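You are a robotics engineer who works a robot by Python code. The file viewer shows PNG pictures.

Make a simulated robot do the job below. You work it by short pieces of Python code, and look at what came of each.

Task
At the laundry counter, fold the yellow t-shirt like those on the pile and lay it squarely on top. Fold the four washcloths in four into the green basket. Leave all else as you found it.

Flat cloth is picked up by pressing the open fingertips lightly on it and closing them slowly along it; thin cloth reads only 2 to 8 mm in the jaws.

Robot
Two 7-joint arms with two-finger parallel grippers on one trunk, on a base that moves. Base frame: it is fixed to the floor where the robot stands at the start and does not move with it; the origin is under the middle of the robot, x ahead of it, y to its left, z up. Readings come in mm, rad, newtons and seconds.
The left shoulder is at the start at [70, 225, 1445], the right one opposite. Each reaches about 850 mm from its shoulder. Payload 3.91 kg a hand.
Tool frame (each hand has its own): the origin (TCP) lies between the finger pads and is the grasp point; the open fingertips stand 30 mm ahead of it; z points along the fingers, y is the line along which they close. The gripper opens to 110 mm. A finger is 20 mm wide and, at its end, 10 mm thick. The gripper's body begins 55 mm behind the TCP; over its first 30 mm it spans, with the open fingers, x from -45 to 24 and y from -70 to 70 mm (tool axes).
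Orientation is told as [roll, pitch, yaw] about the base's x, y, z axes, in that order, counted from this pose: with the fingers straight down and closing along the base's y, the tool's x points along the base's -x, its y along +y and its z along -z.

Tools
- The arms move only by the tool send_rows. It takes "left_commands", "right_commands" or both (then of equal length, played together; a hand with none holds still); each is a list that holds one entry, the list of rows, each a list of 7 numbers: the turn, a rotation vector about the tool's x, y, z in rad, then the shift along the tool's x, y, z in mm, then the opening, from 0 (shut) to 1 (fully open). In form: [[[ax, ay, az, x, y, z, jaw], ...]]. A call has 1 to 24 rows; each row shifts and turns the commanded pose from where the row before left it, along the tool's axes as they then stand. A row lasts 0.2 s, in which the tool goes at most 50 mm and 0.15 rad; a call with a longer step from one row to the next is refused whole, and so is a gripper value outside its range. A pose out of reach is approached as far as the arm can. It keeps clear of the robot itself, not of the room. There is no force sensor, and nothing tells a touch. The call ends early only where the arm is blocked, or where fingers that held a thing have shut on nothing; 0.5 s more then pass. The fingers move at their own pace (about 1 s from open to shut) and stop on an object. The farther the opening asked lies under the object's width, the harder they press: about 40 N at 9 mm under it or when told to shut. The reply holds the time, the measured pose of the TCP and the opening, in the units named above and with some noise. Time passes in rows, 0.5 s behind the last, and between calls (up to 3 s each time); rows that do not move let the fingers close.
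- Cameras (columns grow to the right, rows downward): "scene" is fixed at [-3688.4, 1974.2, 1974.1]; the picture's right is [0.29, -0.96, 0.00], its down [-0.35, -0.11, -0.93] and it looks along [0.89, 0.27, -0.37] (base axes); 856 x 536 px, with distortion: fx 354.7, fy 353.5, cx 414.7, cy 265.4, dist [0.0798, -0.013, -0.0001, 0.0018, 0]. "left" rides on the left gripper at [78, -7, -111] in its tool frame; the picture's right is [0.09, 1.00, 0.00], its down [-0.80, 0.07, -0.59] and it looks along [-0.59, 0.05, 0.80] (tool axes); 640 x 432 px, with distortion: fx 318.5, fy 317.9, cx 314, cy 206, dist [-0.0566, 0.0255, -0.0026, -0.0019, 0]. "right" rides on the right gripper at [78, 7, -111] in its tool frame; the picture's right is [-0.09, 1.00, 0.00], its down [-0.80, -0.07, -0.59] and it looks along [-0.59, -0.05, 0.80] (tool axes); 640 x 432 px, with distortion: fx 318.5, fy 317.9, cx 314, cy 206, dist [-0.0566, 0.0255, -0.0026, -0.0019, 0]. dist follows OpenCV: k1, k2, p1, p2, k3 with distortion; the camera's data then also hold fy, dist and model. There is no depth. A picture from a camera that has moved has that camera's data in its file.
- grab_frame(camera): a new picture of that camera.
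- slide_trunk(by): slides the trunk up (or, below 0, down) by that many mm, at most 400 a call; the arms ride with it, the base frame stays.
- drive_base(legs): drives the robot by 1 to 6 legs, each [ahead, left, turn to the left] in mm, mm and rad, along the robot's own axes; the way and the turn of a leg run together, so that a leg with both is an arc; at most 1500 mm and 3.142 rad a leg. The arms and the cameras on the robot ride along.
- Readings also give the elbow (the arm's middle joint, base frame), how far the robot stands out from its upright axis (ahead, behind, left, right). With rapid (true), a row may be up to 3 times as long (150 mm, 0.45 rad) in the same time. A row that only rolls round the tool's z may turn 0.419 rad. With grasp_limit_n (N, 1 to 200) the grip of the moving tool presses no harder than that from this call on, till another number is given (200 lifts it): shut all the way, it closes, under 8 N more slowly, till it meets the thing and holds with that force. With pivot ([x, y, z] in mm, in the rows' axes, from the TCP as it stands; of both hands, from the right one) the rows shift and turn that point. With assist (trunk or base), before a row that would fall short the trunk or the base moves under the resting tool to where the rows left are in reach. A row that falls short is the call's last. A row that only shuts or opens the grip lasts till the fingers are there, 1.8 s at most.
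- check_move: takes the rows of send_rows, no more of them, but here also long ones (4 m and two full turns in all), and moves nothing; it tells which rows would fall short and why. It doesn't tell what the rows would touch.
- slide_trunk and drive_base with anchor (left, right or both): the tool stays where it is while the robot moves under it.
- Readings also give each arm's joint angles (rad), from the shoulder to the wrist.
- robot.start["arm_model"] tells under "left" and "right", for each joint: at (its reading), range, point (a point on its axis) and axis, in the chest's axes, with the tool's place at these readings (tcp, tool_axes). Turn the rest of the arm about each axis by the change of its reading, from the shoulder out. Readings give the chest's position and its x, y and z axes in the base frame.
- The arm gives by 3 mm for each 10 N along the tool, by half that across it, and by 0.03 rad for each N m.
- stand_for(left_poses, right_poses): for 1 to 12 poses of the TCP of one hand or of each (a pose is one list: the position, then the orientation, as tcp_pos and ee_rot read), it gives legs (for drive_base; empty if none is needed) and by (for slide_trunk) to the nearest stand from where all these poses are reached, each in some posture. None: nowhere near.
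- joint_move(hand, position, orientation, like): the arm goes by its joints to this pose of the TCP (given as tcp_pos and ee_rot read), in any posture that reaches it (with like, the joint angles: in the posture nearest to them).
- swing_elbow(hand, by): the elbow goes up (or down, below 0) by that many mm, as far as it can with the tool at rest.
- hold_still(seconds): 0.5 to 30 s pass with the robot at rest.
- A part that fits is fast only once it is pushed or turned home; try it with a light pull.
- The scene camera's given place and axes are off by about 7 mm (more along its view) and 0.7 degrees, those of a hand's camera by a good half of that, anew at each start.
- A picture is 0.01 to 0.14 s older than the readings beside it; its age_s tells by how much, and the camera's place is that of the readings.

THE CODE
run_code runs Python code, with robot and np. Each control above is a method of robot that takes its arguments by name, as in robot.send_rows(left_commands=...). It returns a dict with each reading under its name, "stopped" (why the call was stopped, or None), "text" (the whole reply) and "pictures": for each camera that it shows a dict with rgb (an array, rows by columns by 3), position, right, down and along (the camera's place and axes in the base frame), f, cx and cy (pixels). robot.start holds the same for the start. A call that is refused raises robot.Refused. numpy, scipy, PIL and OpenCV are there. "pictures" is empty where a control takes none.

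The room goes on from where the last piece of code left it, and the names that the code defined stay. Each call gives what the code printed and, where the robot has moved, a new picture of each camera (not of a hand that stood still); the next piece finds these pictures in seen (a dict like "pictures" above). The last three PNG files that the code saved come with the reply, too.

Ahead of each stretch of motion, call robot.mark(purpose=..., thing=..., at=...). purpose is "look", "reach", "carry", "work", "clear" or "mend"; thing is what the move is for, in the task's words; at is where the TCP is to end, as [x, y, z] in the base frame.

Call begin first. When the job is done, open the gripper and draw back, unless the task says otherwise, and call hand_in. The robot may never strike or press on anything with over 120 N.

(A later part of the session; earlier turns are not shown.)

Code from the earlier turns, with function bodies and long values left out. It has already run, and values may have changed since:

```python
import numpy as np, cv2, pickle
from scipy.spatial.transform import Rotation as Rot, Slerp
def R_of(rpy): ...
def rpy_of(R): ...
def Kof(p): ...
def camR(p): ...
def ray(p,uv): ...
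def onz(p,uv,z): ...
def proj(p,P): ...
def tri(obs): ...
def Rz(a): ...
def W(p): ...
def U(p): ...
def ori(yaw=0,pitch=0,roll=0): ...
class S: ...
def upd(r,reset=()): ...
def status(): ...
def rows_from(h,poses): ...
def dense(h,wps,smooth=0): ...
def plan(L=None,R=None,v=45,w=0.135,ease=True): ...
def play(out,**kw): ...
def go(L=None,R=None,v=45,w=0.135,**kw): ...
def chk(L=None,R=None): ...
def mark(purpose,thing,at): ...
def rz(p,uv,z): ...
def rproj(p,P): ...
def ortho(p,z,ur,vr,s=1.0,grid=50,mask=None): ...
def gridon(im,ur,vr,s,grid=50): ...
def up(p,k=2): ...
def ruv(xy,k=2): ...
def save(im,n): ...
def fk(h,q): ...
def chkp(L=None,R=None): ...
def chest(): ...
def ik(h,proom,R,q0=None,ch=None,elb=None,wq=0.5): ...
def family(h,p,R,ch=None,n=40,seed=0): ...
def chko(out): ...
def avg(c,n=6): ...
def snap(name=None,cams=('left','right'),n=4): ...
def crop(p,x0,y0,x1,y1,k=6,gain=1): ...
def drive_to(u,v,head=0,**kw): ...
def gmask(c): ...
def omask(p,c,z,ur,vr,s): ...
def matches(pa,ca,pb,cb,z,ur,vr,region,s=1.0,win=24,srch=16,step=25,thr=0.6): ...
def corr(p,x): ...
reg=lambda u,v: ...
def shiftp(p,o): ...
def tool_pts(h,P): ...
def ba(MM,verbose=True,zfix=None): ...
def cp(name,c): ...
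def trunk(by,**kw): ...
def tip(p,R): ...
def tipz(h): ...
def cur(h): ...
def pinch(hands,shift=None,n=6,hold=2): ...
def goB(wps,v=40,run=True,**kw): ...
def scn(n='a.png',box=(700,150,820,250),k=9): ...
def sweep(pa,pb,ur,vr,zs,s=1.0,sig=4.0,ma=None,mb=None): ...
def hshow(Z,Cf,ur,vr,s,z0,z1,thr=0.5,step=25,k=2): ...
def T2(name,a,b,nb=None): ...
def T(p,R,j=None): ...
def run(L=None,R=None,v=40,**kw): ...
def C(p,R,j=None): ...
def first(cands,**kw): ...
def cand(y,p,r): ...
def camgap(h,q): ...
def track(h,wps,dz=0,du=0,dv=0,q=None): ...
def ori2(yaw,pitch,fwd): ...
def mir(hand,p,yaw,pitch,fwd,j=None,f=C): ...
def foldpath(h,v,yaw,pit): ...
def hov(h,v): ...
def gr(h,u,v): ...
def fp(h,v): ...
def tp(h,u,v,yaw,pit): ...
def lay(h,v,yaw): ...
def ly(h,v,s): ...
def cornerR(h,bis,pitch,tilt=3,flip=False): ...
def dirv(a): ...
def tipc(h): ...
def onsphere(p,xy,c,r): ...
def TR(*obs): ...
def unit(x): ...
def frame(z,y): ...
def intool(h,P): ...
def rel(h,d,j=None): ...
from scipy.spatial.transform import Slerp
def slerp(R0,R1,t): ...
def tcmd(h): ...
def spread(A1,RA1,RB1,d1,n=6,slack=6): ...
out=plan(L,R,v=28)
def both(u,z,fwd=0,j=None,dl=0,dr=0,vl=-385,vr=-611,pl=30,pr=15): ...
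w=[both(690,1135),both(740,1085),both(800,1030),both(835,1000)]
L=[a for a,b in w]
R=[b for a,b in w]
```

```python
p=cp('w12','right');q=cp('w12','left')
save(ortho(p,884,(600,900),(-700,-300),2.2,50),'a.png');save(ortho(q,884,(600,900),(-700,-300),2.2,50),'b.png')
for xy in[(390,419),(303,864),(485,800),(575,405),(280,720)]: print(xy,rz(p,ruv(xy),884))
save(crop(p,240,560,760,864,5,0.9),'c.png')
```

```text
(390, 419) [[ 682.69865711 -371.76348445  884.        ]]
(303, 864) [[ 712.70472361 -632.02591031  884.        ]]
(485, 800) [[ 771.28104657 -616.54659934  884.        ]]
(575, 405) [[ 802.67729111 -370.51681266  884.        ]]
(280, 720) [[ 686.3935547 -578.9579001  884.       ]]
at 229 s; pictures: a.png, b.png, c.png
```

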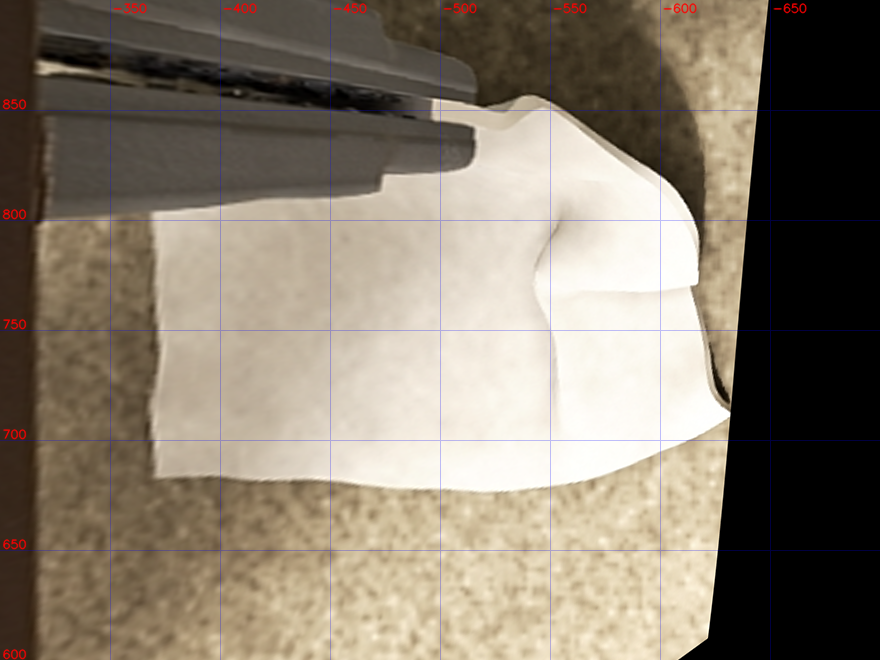

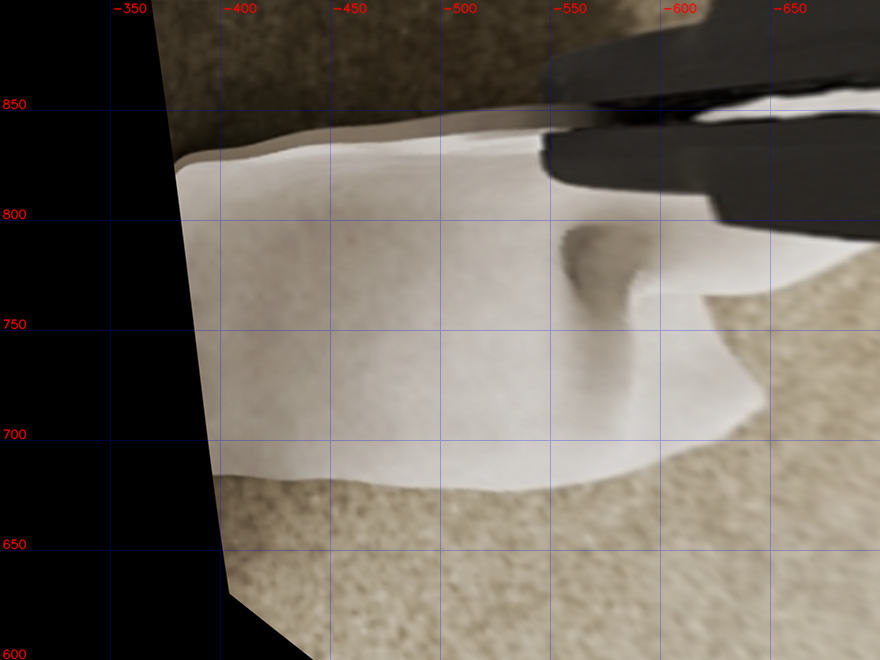

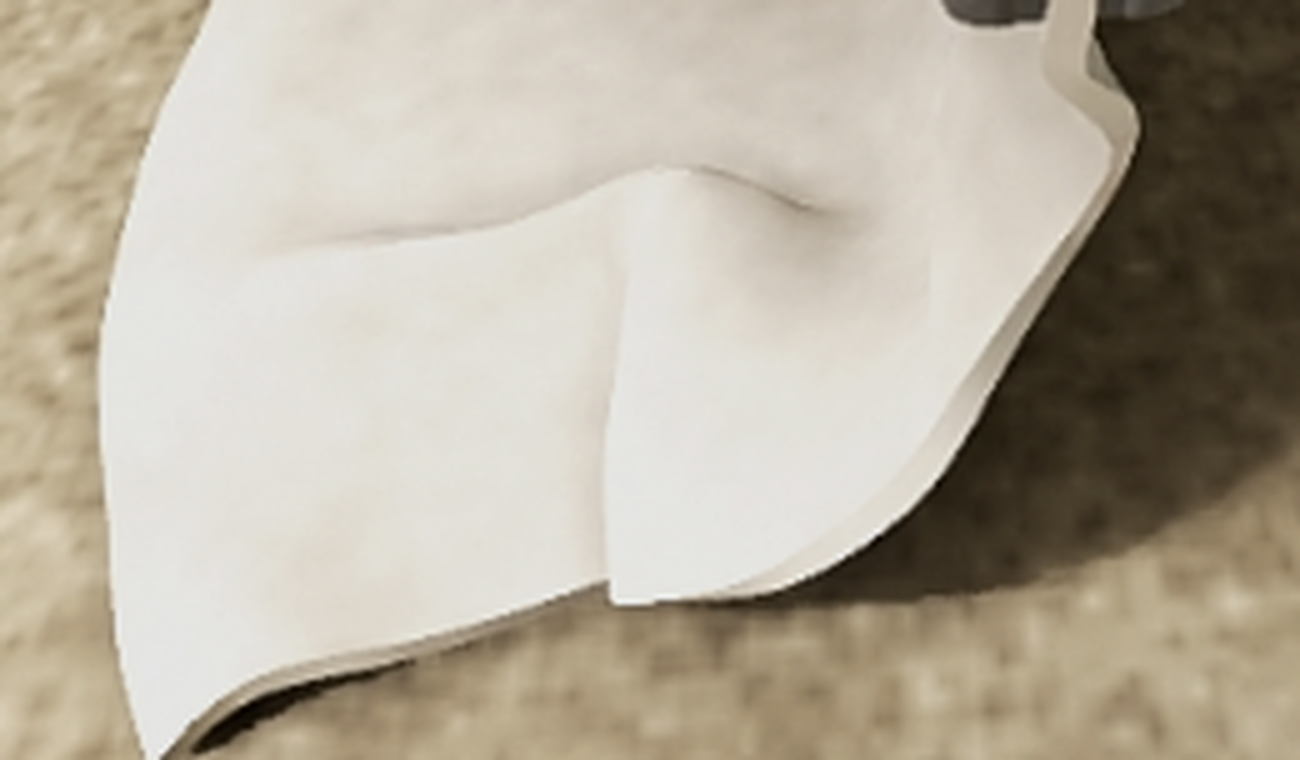

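```python
w=[both(865,1035,vr=-613),both(900,1035,vr=-613),both(915,1005,vr=-613)]
L=[a for a,b in w];R=[b for a,b in w]
mark('work','white washcloth',R[-1][0])
run(L,R,v=25);status()
snap('w13',n=2)
p=cp('w13','right');q=cp('w13','left')
save(ortho(p,884,(650,950),(-700,-300),2.2,50),'a.png');save(ortho(q,884,(650,950),(-700,-300),2.2,50),'b.png')
```

```text
left room [ 914.8 -369.1 1031.6] err [0.  0.9 0.6] rot err 0.004 grip 3.1 elb [ 631. -156. 1382.] q [ 1.4   0.01 -2.18  0.58 -0.58  0.73  1.01]
right room [ 919.5 -618.2 1034.8] err [4.5 2.5 0.8] rot err 0.006 grip 2.7 elb [ 623. -645. 1385.] q [ 1.4   0.22 -2.17  0.39 -1.    0.74  0.4 ]
base room [ 265. -367.] head -0.6 chest z 1444.7 t 231.5 stopped None
at 232 s; pictures: scene, right, left, a.png, b.png
```

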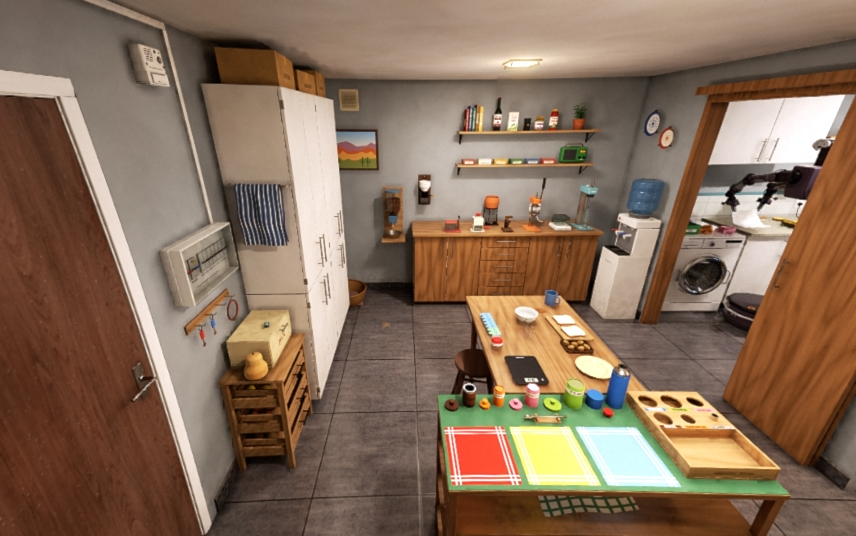

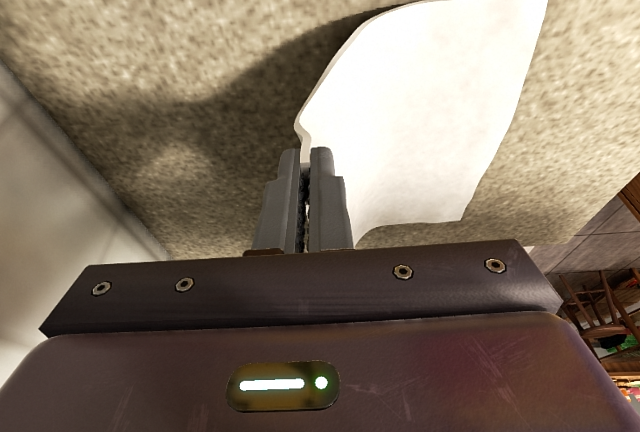

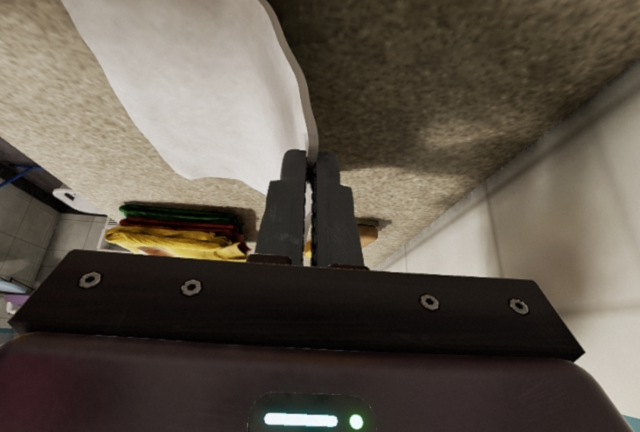

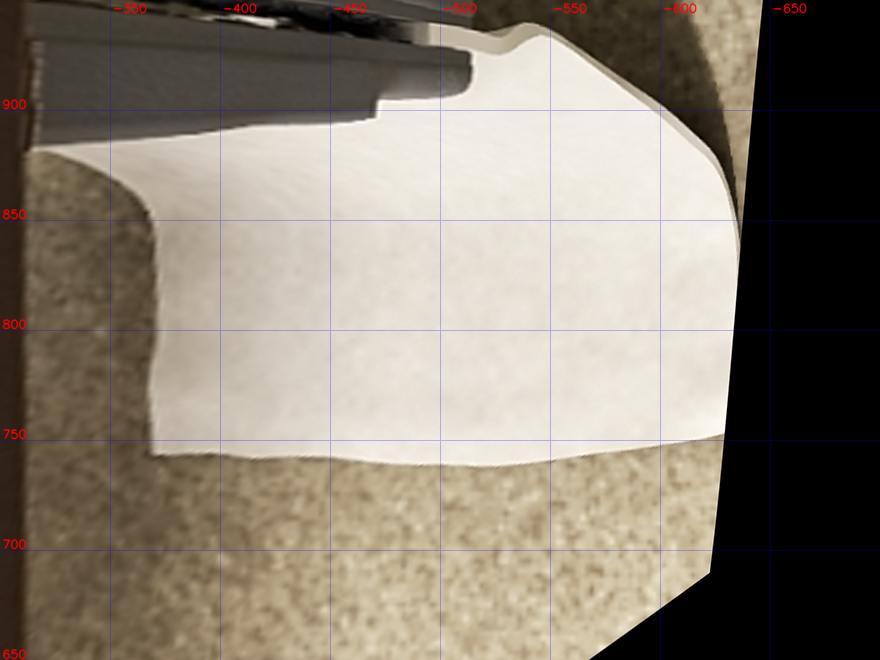

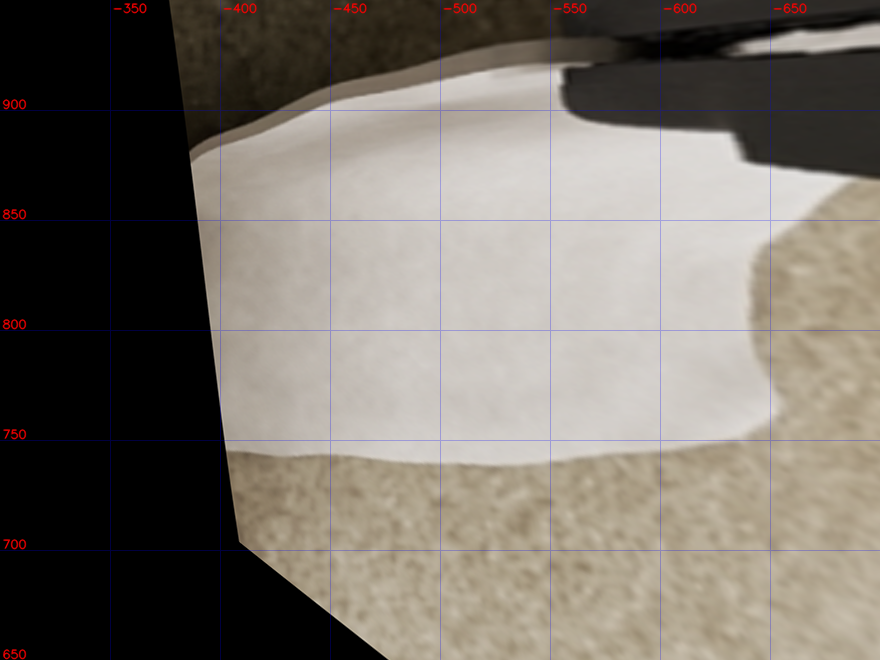

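```python
kw=dict(vl=-393,vr=-623)
w=[both(870,992,8,vl=-388,vr=-617),both(822,966,17,**kw),both(787,932,26,dr=3,**kw),both(768,900,30,dr=4,**kw)]
L=[a for a,b in w];R=[b for a,b in w]
mark('work','white washcloth',R[-1][0])
run(L,R,v=25);status()
snap('w14',n=2)
p=cp('w14','right');q=cp('w14','left')
save(up(p),'a.png');save(up(q),'b.png')
```

```text
left room [ 755.5 -377.6  923.3] err [0.8 0.5 0.9] rot err 0.004 grip 3.1 elb [ 590.  -37. 1321.] q [ 1.15  0.42 -2.17  1.45  0.01 -0.34  0.66]
right room [ 758.1 -628.2  926. ] err [0.6 2.5 0.9] rot err 0.006 grip 2.7 elb [ 479. -838. 1352.] q [ 1.05  1.01 -1.94  1.59 -0.16 -0.24  0.27]
base room [ 265. -367.] head -0.6 chest z 1444.6 t 235.2 stopped None
at 235 s; pictures: scene, right, left, a.png, b.png
```

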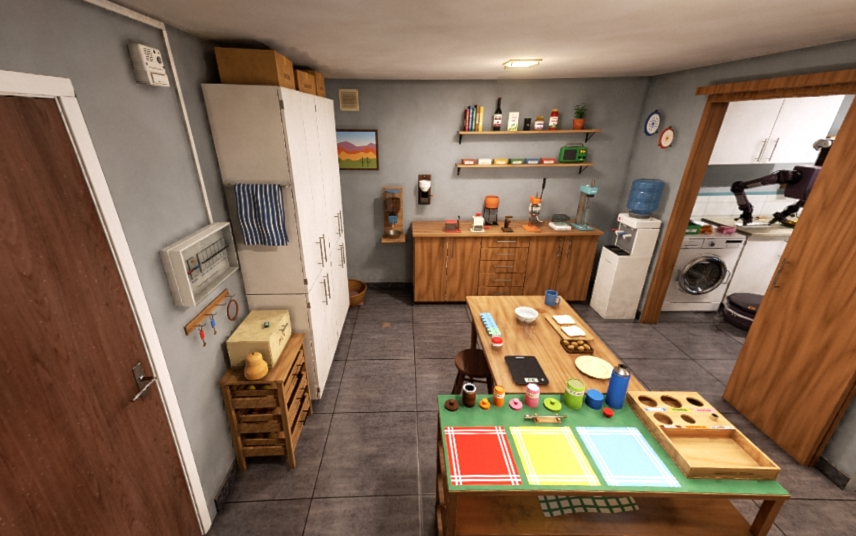

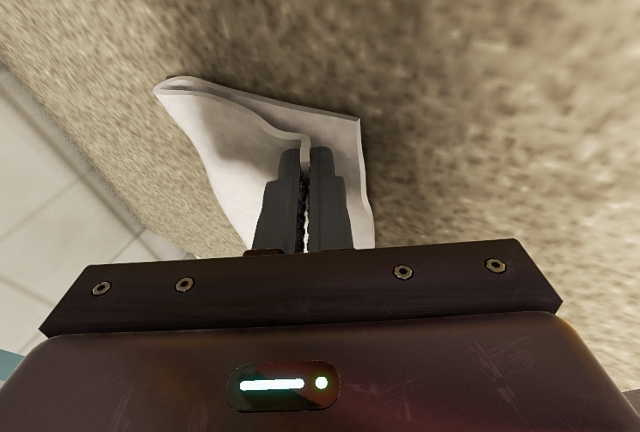

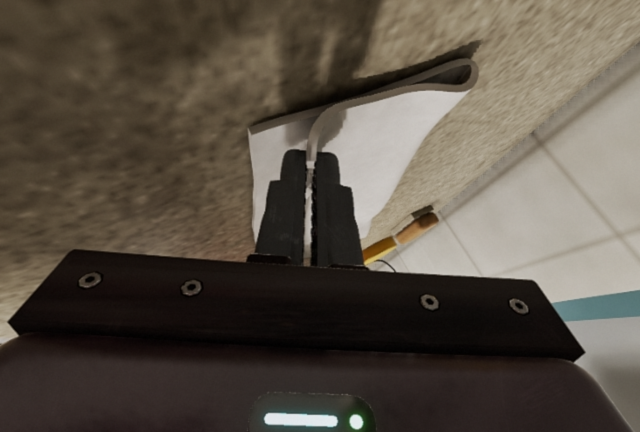

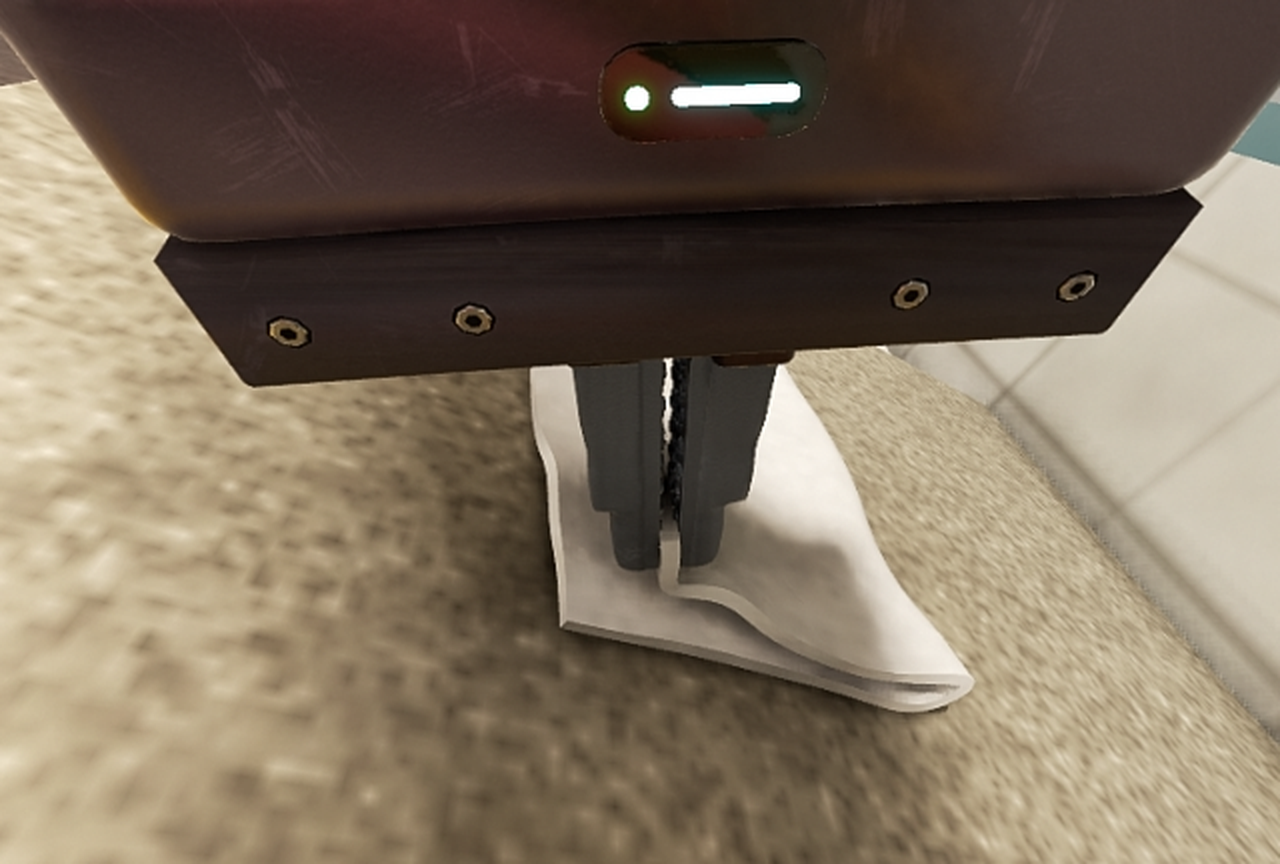

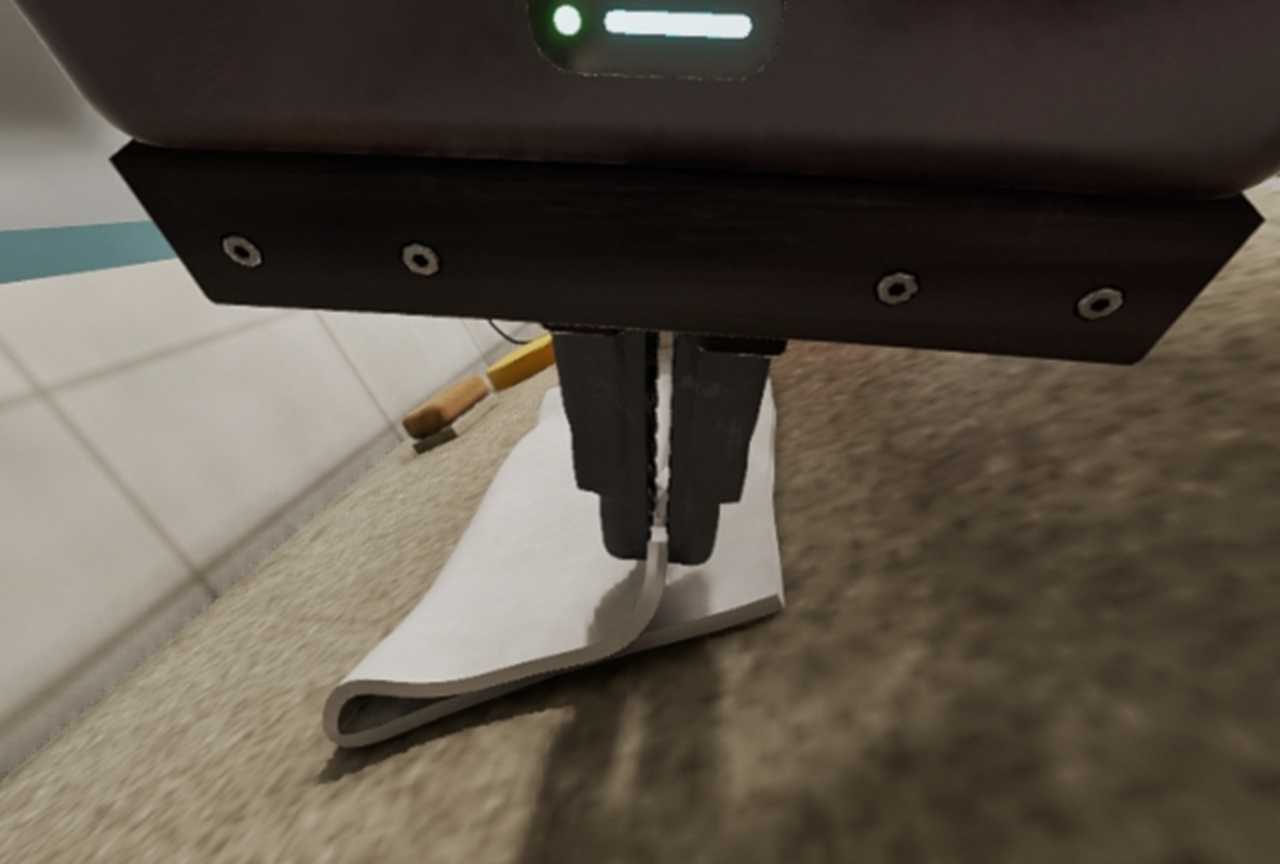

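```python
def rv(p,xy,v):
    "room point on the plane of constant v"
    a=rz(p,ruv(xy),880)[0];c=U(np.array(p['position']));t=(v-c[1])/(a[1]-c[1]);return (c+t*(a-c))
def ru(p,xy,u):
    a=rz(p,ruv(xy),880)[0];c=U(np.array(p['position']));t=(u-c[0])/(a[0]-c[0]);return (c+t*(a-c))
print(rz(q,ruv((782,598)),884),rz(p,ruv((563,622)),884),rz(q,ruv((330,720)),890),rz(p,ruv((968,685)),890))
for xy in[(658,535),(657,580),(640,630),(600,655),(520,675),(440,690),(350,688),(332,720),(350,742),(450,712),(600,660),(782,603)]: print(xy,rv(q,xy,-372).round(0))
for xy in[(668,528),(670,590),(720,597),(770,640),(860,672),(955,677),(968,688),(920,710),(780,675),(563,627)]: print(xy,rv(p,xy,-634).round(0))
```

```text
[[ 746.79718277 -372.03731065  884.        ]] [[ 753.8070276  -639.89520812  884.        ]] [[ 874.40172115 -377.17287577  890.        ]] [[ 888.92594206 -630.10540348  890.        ]]
(658, 535) [ 764. -372.  908.]
(657, 580) [ 769. -372.  899.]
(640, 630) [ 779. -372.  888.]
(600, 655) [ 790. -372.  885.]
(520, 675) [ 811. -372.  887.]
(440, 690) [ 833. -372.  891.]
(350, 688) [ 855. -372.  900.]
(332, 720) [ 867. -372.  893.]
(350, 742) [ 868. -372.  885.]
(450, 712) [ 835. -372.  884.]
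(600, 660) [ 791. -372.  884.]
(782, 603) [ 747. -372.  883.]
(668, 528) [ 765. -634.  915.]
(670, 590) [ 775. -634.  898.]
(720, 597) [ 788. -634.  900.]
(770, 640) [ 810. -634.  890.]
(860, 672) [ 844. -634.  887.]
(955, 677) [ 874. -634.  896.]
(968, 688) [ 883. -634.  893.]
(920, 710) [ 877. -634.  878.]
(780, 675) [ 822. -634.  878.]
(563, 627) [ 758. -634.  875.]
at 235 s; pictures: none, as the robot has not moved
```

```python
w=[both(764,902,30,0.15,dr=5,**kw),both(756,905,30,0.3,dr=6,**kw),both(738,925,28,0.33,dr=6,**kw)]
L=[a for a,b in w]+[C([735,-350,985],ori2(-70,15,12),0.38),C([760,-330,1040],ori(-55,12),0.38)]
R=[b for a,b in w]+[C([755,-628,965],ori2(55,8,15),0.38),C([812,-626,965],ori(0,8),0.38)]
mark('clear','white washcloth',R[-1][0])
print(run(L,R,v=[3,5,15,35,35]));status()
snap('w15',n=3)
p=cp('w15','right');q=cp('w15','left')
save(ortho(p,888,(700,950),(-700,-300),2.4,50),'a.png');save(ortho(q,888,(700,950),(-700,-300),2.4,50),'b.png')
```

```text
True
left room [ 756.5 -324.1 1070.5] err [0.1 0.7 1.2] rot err 0.002 grip 42.2 elb [ 608.  -22. 1394.] q [ 1.4   0.48 -1.71  1.62 -1.14 -0.2   1.71]
right room [ 807.5 -623.   995.8] err [-0.4  3.   1.1] rot err 0.005 grip 41.7 elb [ 545. -783. 1351.] q [ 1.15  0.75 -1.54  1.34 -1.12 -0.31  2.07]
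base room [ 265. -367.] head -0.6 chest z 1444.5 t 239.6 stopped None
at 240 s; pictures: scene, right, left, a.png, b.png
```

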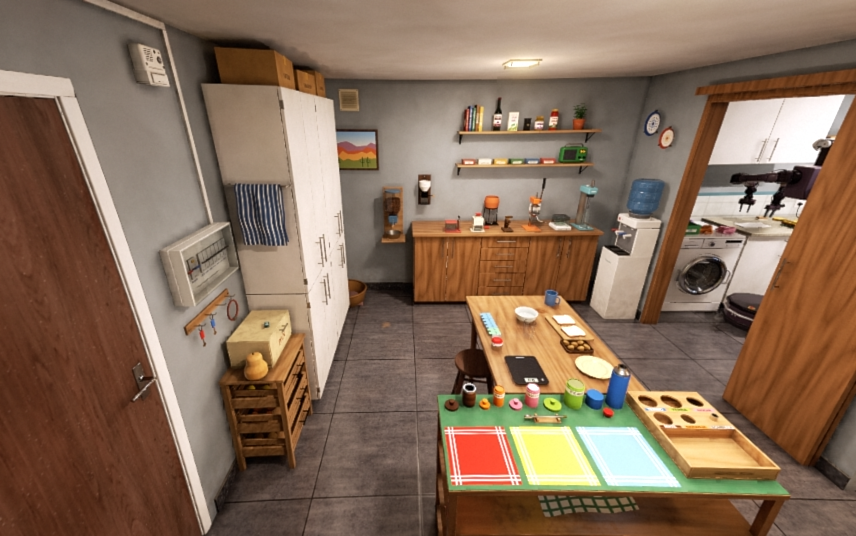

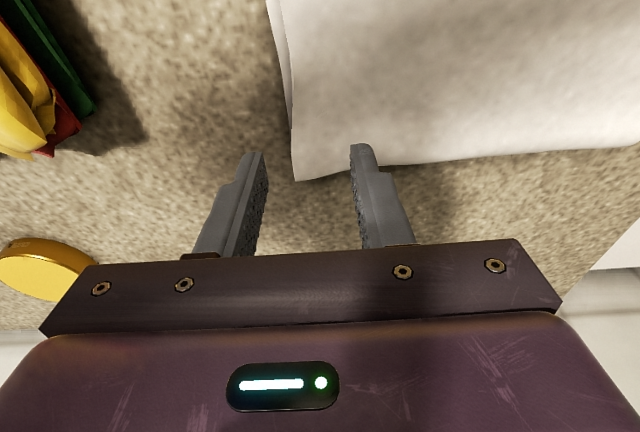

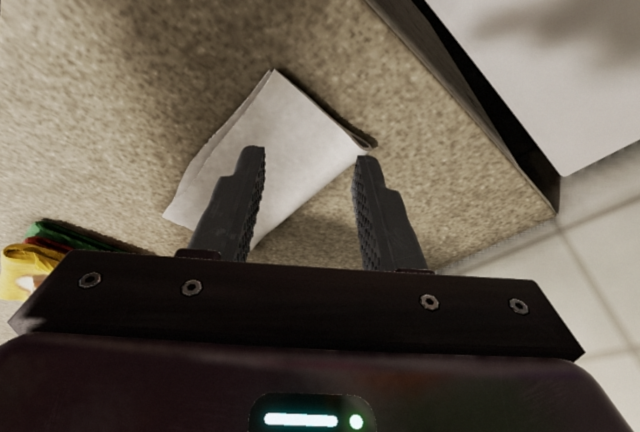

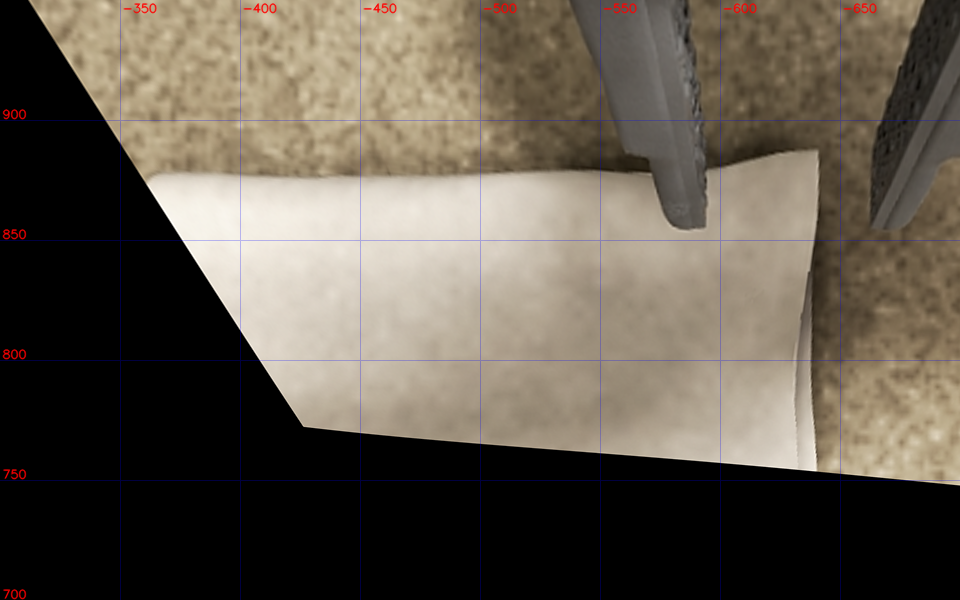

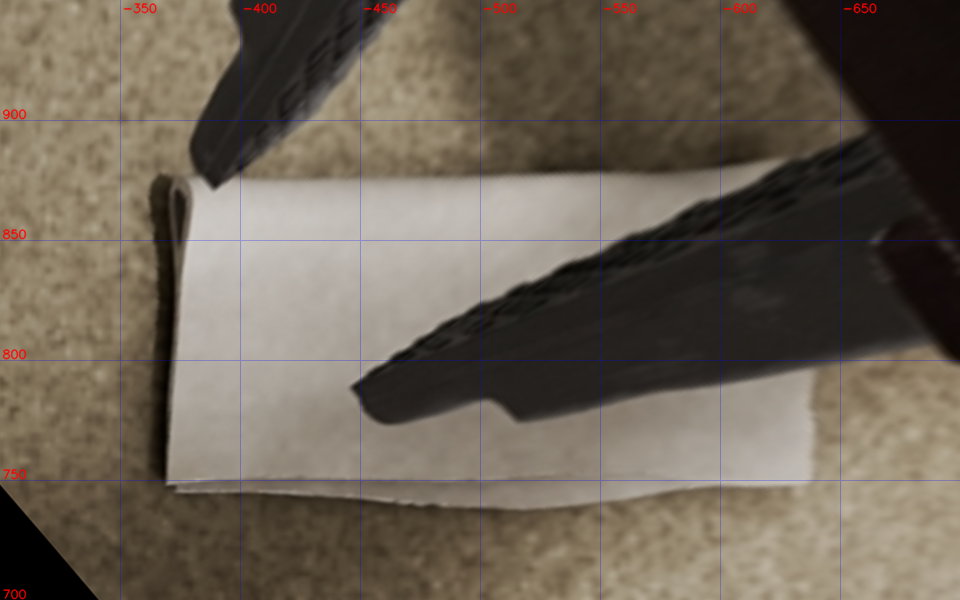

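```python
Rg=ori(0,0,6)
R=[C([812,-622,905],Rg,0.38),C([812,-622,881.5],Rg,0.38)]
mark('reach','white washcloth',R[-1][0])
print(run(None,R,v=[30,10]));status();print(tipc('right'))
snap('w16',n=2)
save(up(cp('w16','right')),'a.png')
```

```text
True
left room [ 757.3 -323.7 1070.5] err [0.9 1.2 1.2] rot err 0.002 grip 42.2 elb [ 608.  -22. 1394.] q [ 1.4   0.48 -1.71  1.62 -1.14 -0.2   1.71]
right room [ 812.8 -622.4  914.5] err [0.8 2.7 3.2] rot err 0.007 grip 41.7 elb [ 567. -727. 1313.] q [ 1.06  0.53 -1.56  0.86 -1.06 -0.08  1.84]
base room [ 265. -367.] head -0.6 chest z 1444.6 t 241.1 stopped None
[ 812.81981926 -619.42045102  884.65288497]
at 241 s; pictures: scene, right, a.png
```

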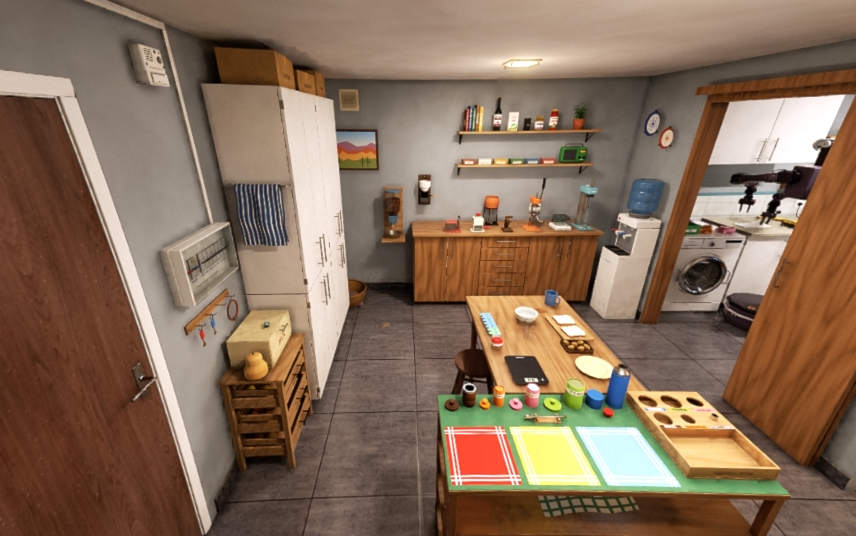

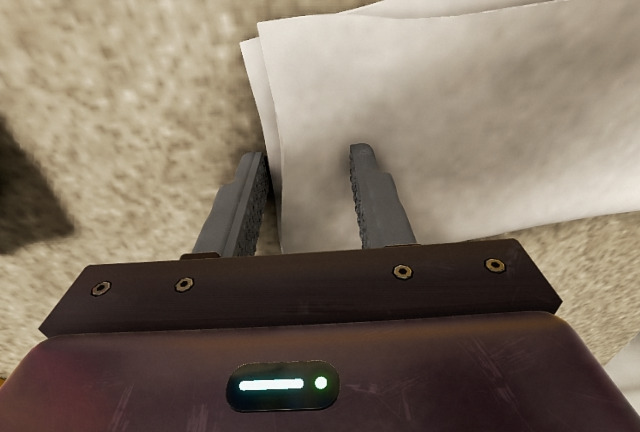

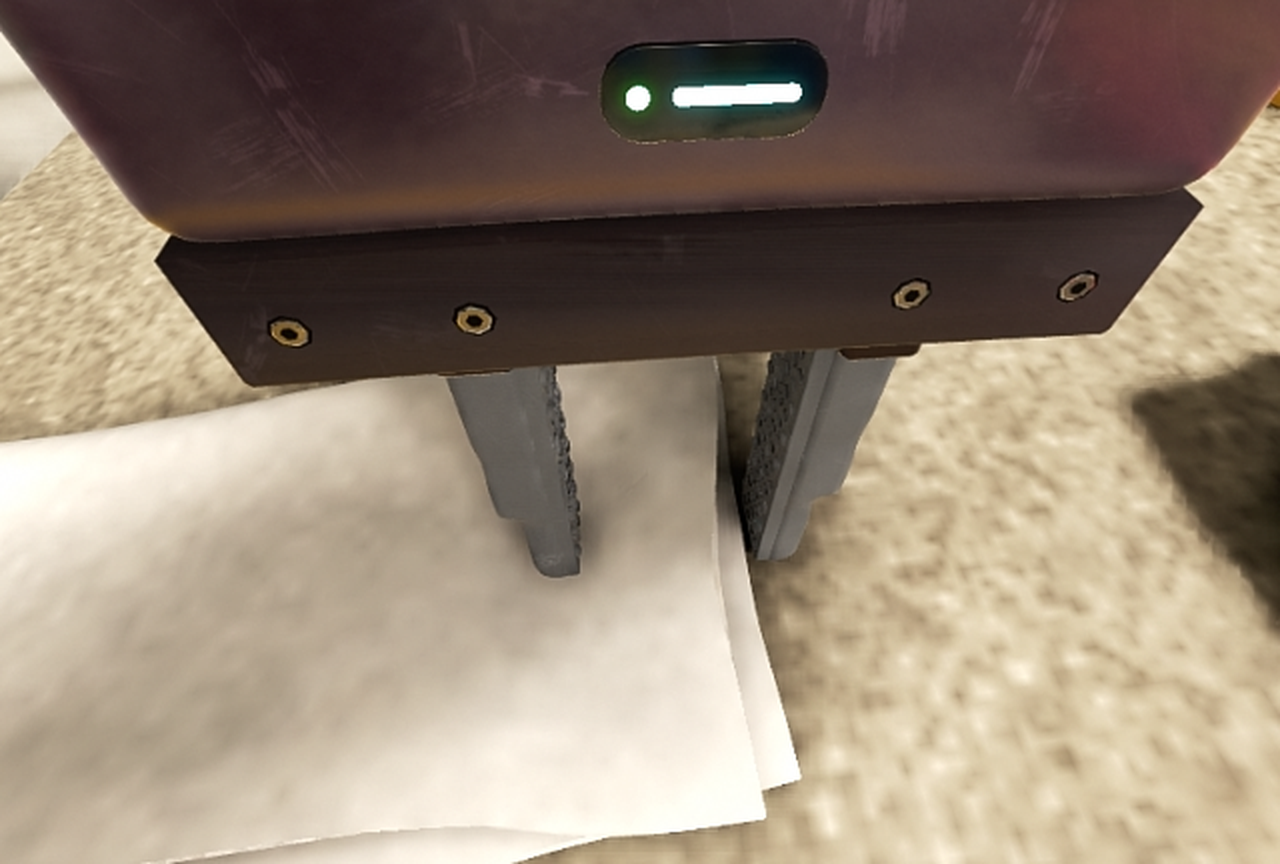

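```python
mark('work','white washcloth',cur('right')+[0,17,0])
pinch(['right'],{'right':[0,17,-1.0]},7);status();print(tipc('right'))
snap('w17',n=2)
save(up(cp('w17','right')),'a.png')
```

```text
left room [ 756.8 -323.8 1070.5] err [0.4 1.1 1.2] rot err 0.002 grip 42.2 elb [ 608.  -22. 1394.] q [ 1.4   0.48 -1.71  1.62 -1.14 -0.2   1.71]
right room [ 813.8 -606.8  914.1] err [1.8 1.3 3.8] rot err 0.004 grip 11.4 elb [ 572. -720. 1314.] q [ 1.08  0.5  -1.6   0.87 -1.04 -0.06  1.9 ]
base room [ 265. -367.] head -0.6 chest z 1443.8 t 243.3 stopped None
[ 813.87562945 -603.62664168  884.26851649]
at 243 s; pictures: scene, right, a.png
```

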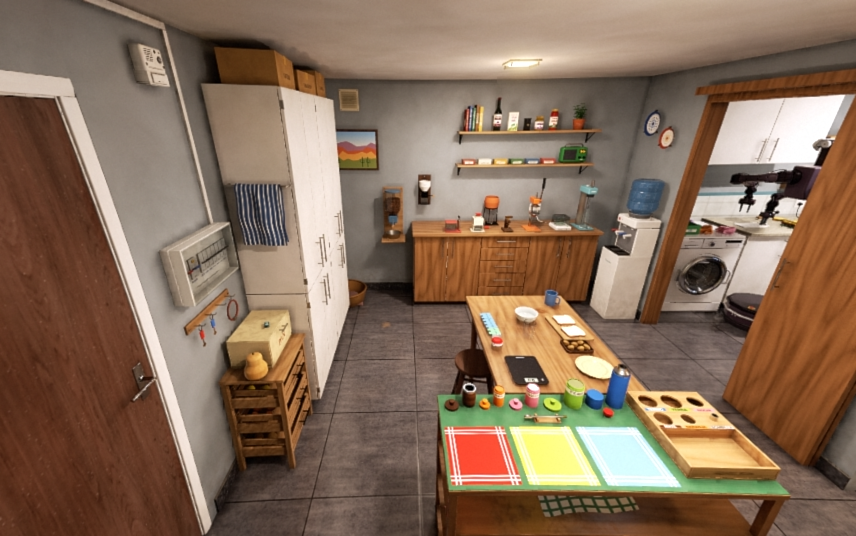

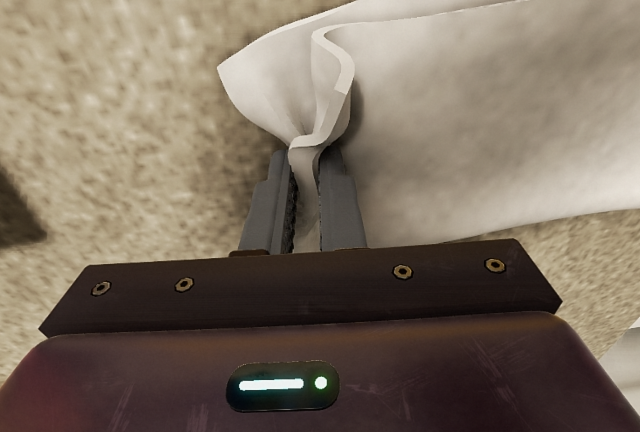

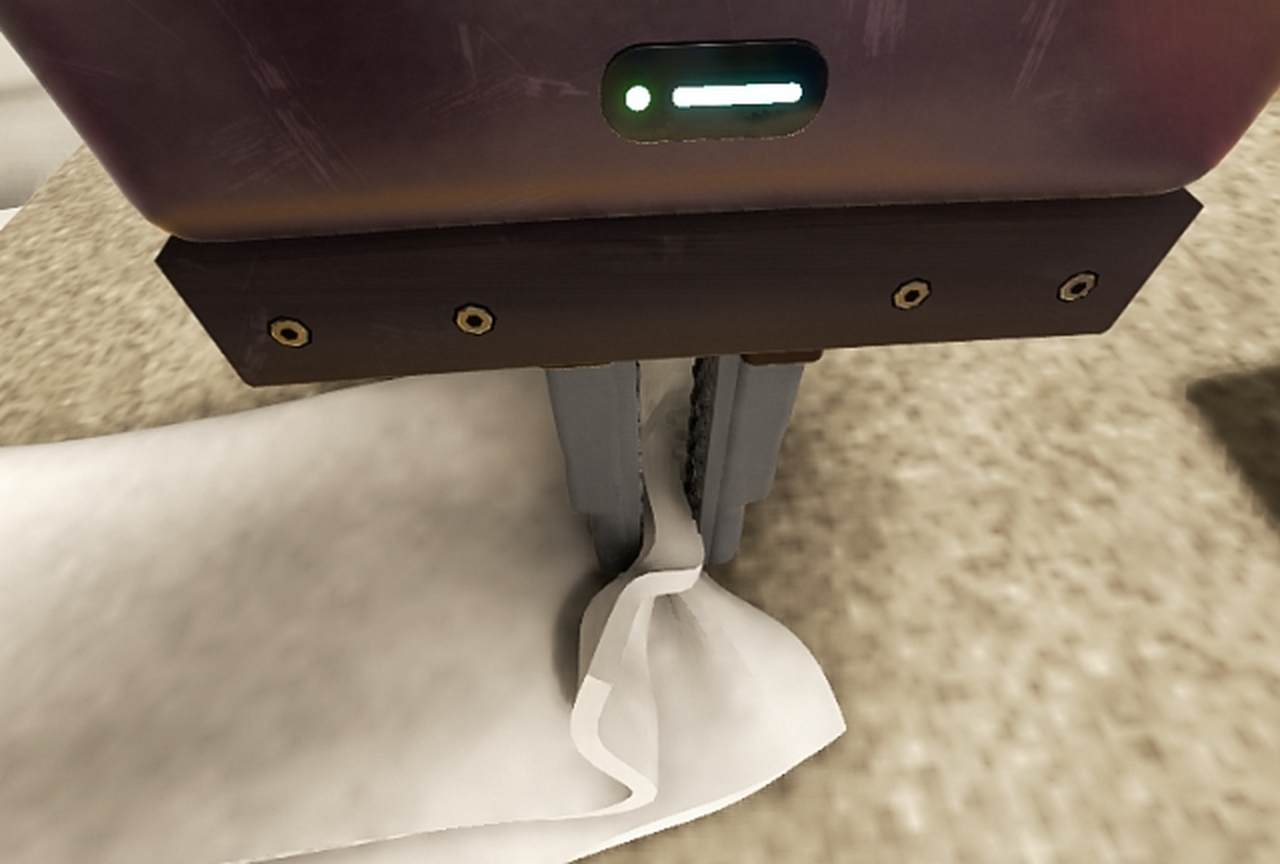

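```python
R=[C([812,-594,920],ori(0,0,4)),C([812,-560,958],ori(0,0,0)),C([812,-508,972],ori(0,0,-6)),C([812,-460,960],ori(0,0,-12)),C([812,-425,930],ori(0,0,-17)),C([812,-408,905],ori(0,0,-20))]
Ls=[C([745,-285,1050],ori(-42,12),0.38),C([720,-230,1060],ori(-28,12),0.38),C([690,-170,1070],ori(-12,12),0.38),C([665,-120,1075],ori(3,12),0.38),C([650,-85,1078],ori(14,12),0.38),C([640,-60,1080],ori(22,12),0.38)]
out=plan(Ls,R,v=28);print(len(out['left']),chko(out))
```

```text
14 every row is in reach
at 243 s; pictures: scene
```

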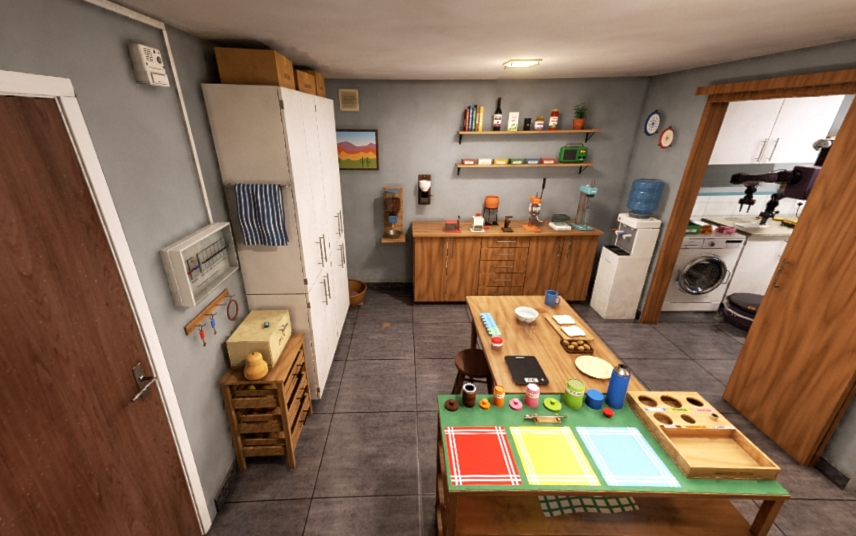

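```python
mark('work','white washcloth',R[-1][0])
play(out);status();print(tipc('right'))
snap('w18',n=3)
save(up(cp('w18','right')),'a.png');save(up(cp('w18','left')),'b.png')
```

```text
left room [ 635.   -59.9 1109.3] err [ 0.8  2.4 -0. ] rot err 0.001 grip 42.2 elb [ 417.  147. 1426.] q [ 1.35  1.37 -1.63  2.26 -1.32 -0.41  2.81]
right room [ 812.  -395.1  933.8] err [0.  2.6 0.6] rot err 0.004 grip 11.4 elb [ 532. -528. 1228.] q [ 0.69 -0.18 -0.7   0.66 -0.36 -1.51  0.97]
base room [ 265. -367.] head -0.6 chest z 1444.2 t 250.0 stopped None
[ 812.0786874  -405.40515524  905.62924641]
at 250 s; pictures: scene, right, left, a.png, b.png
```

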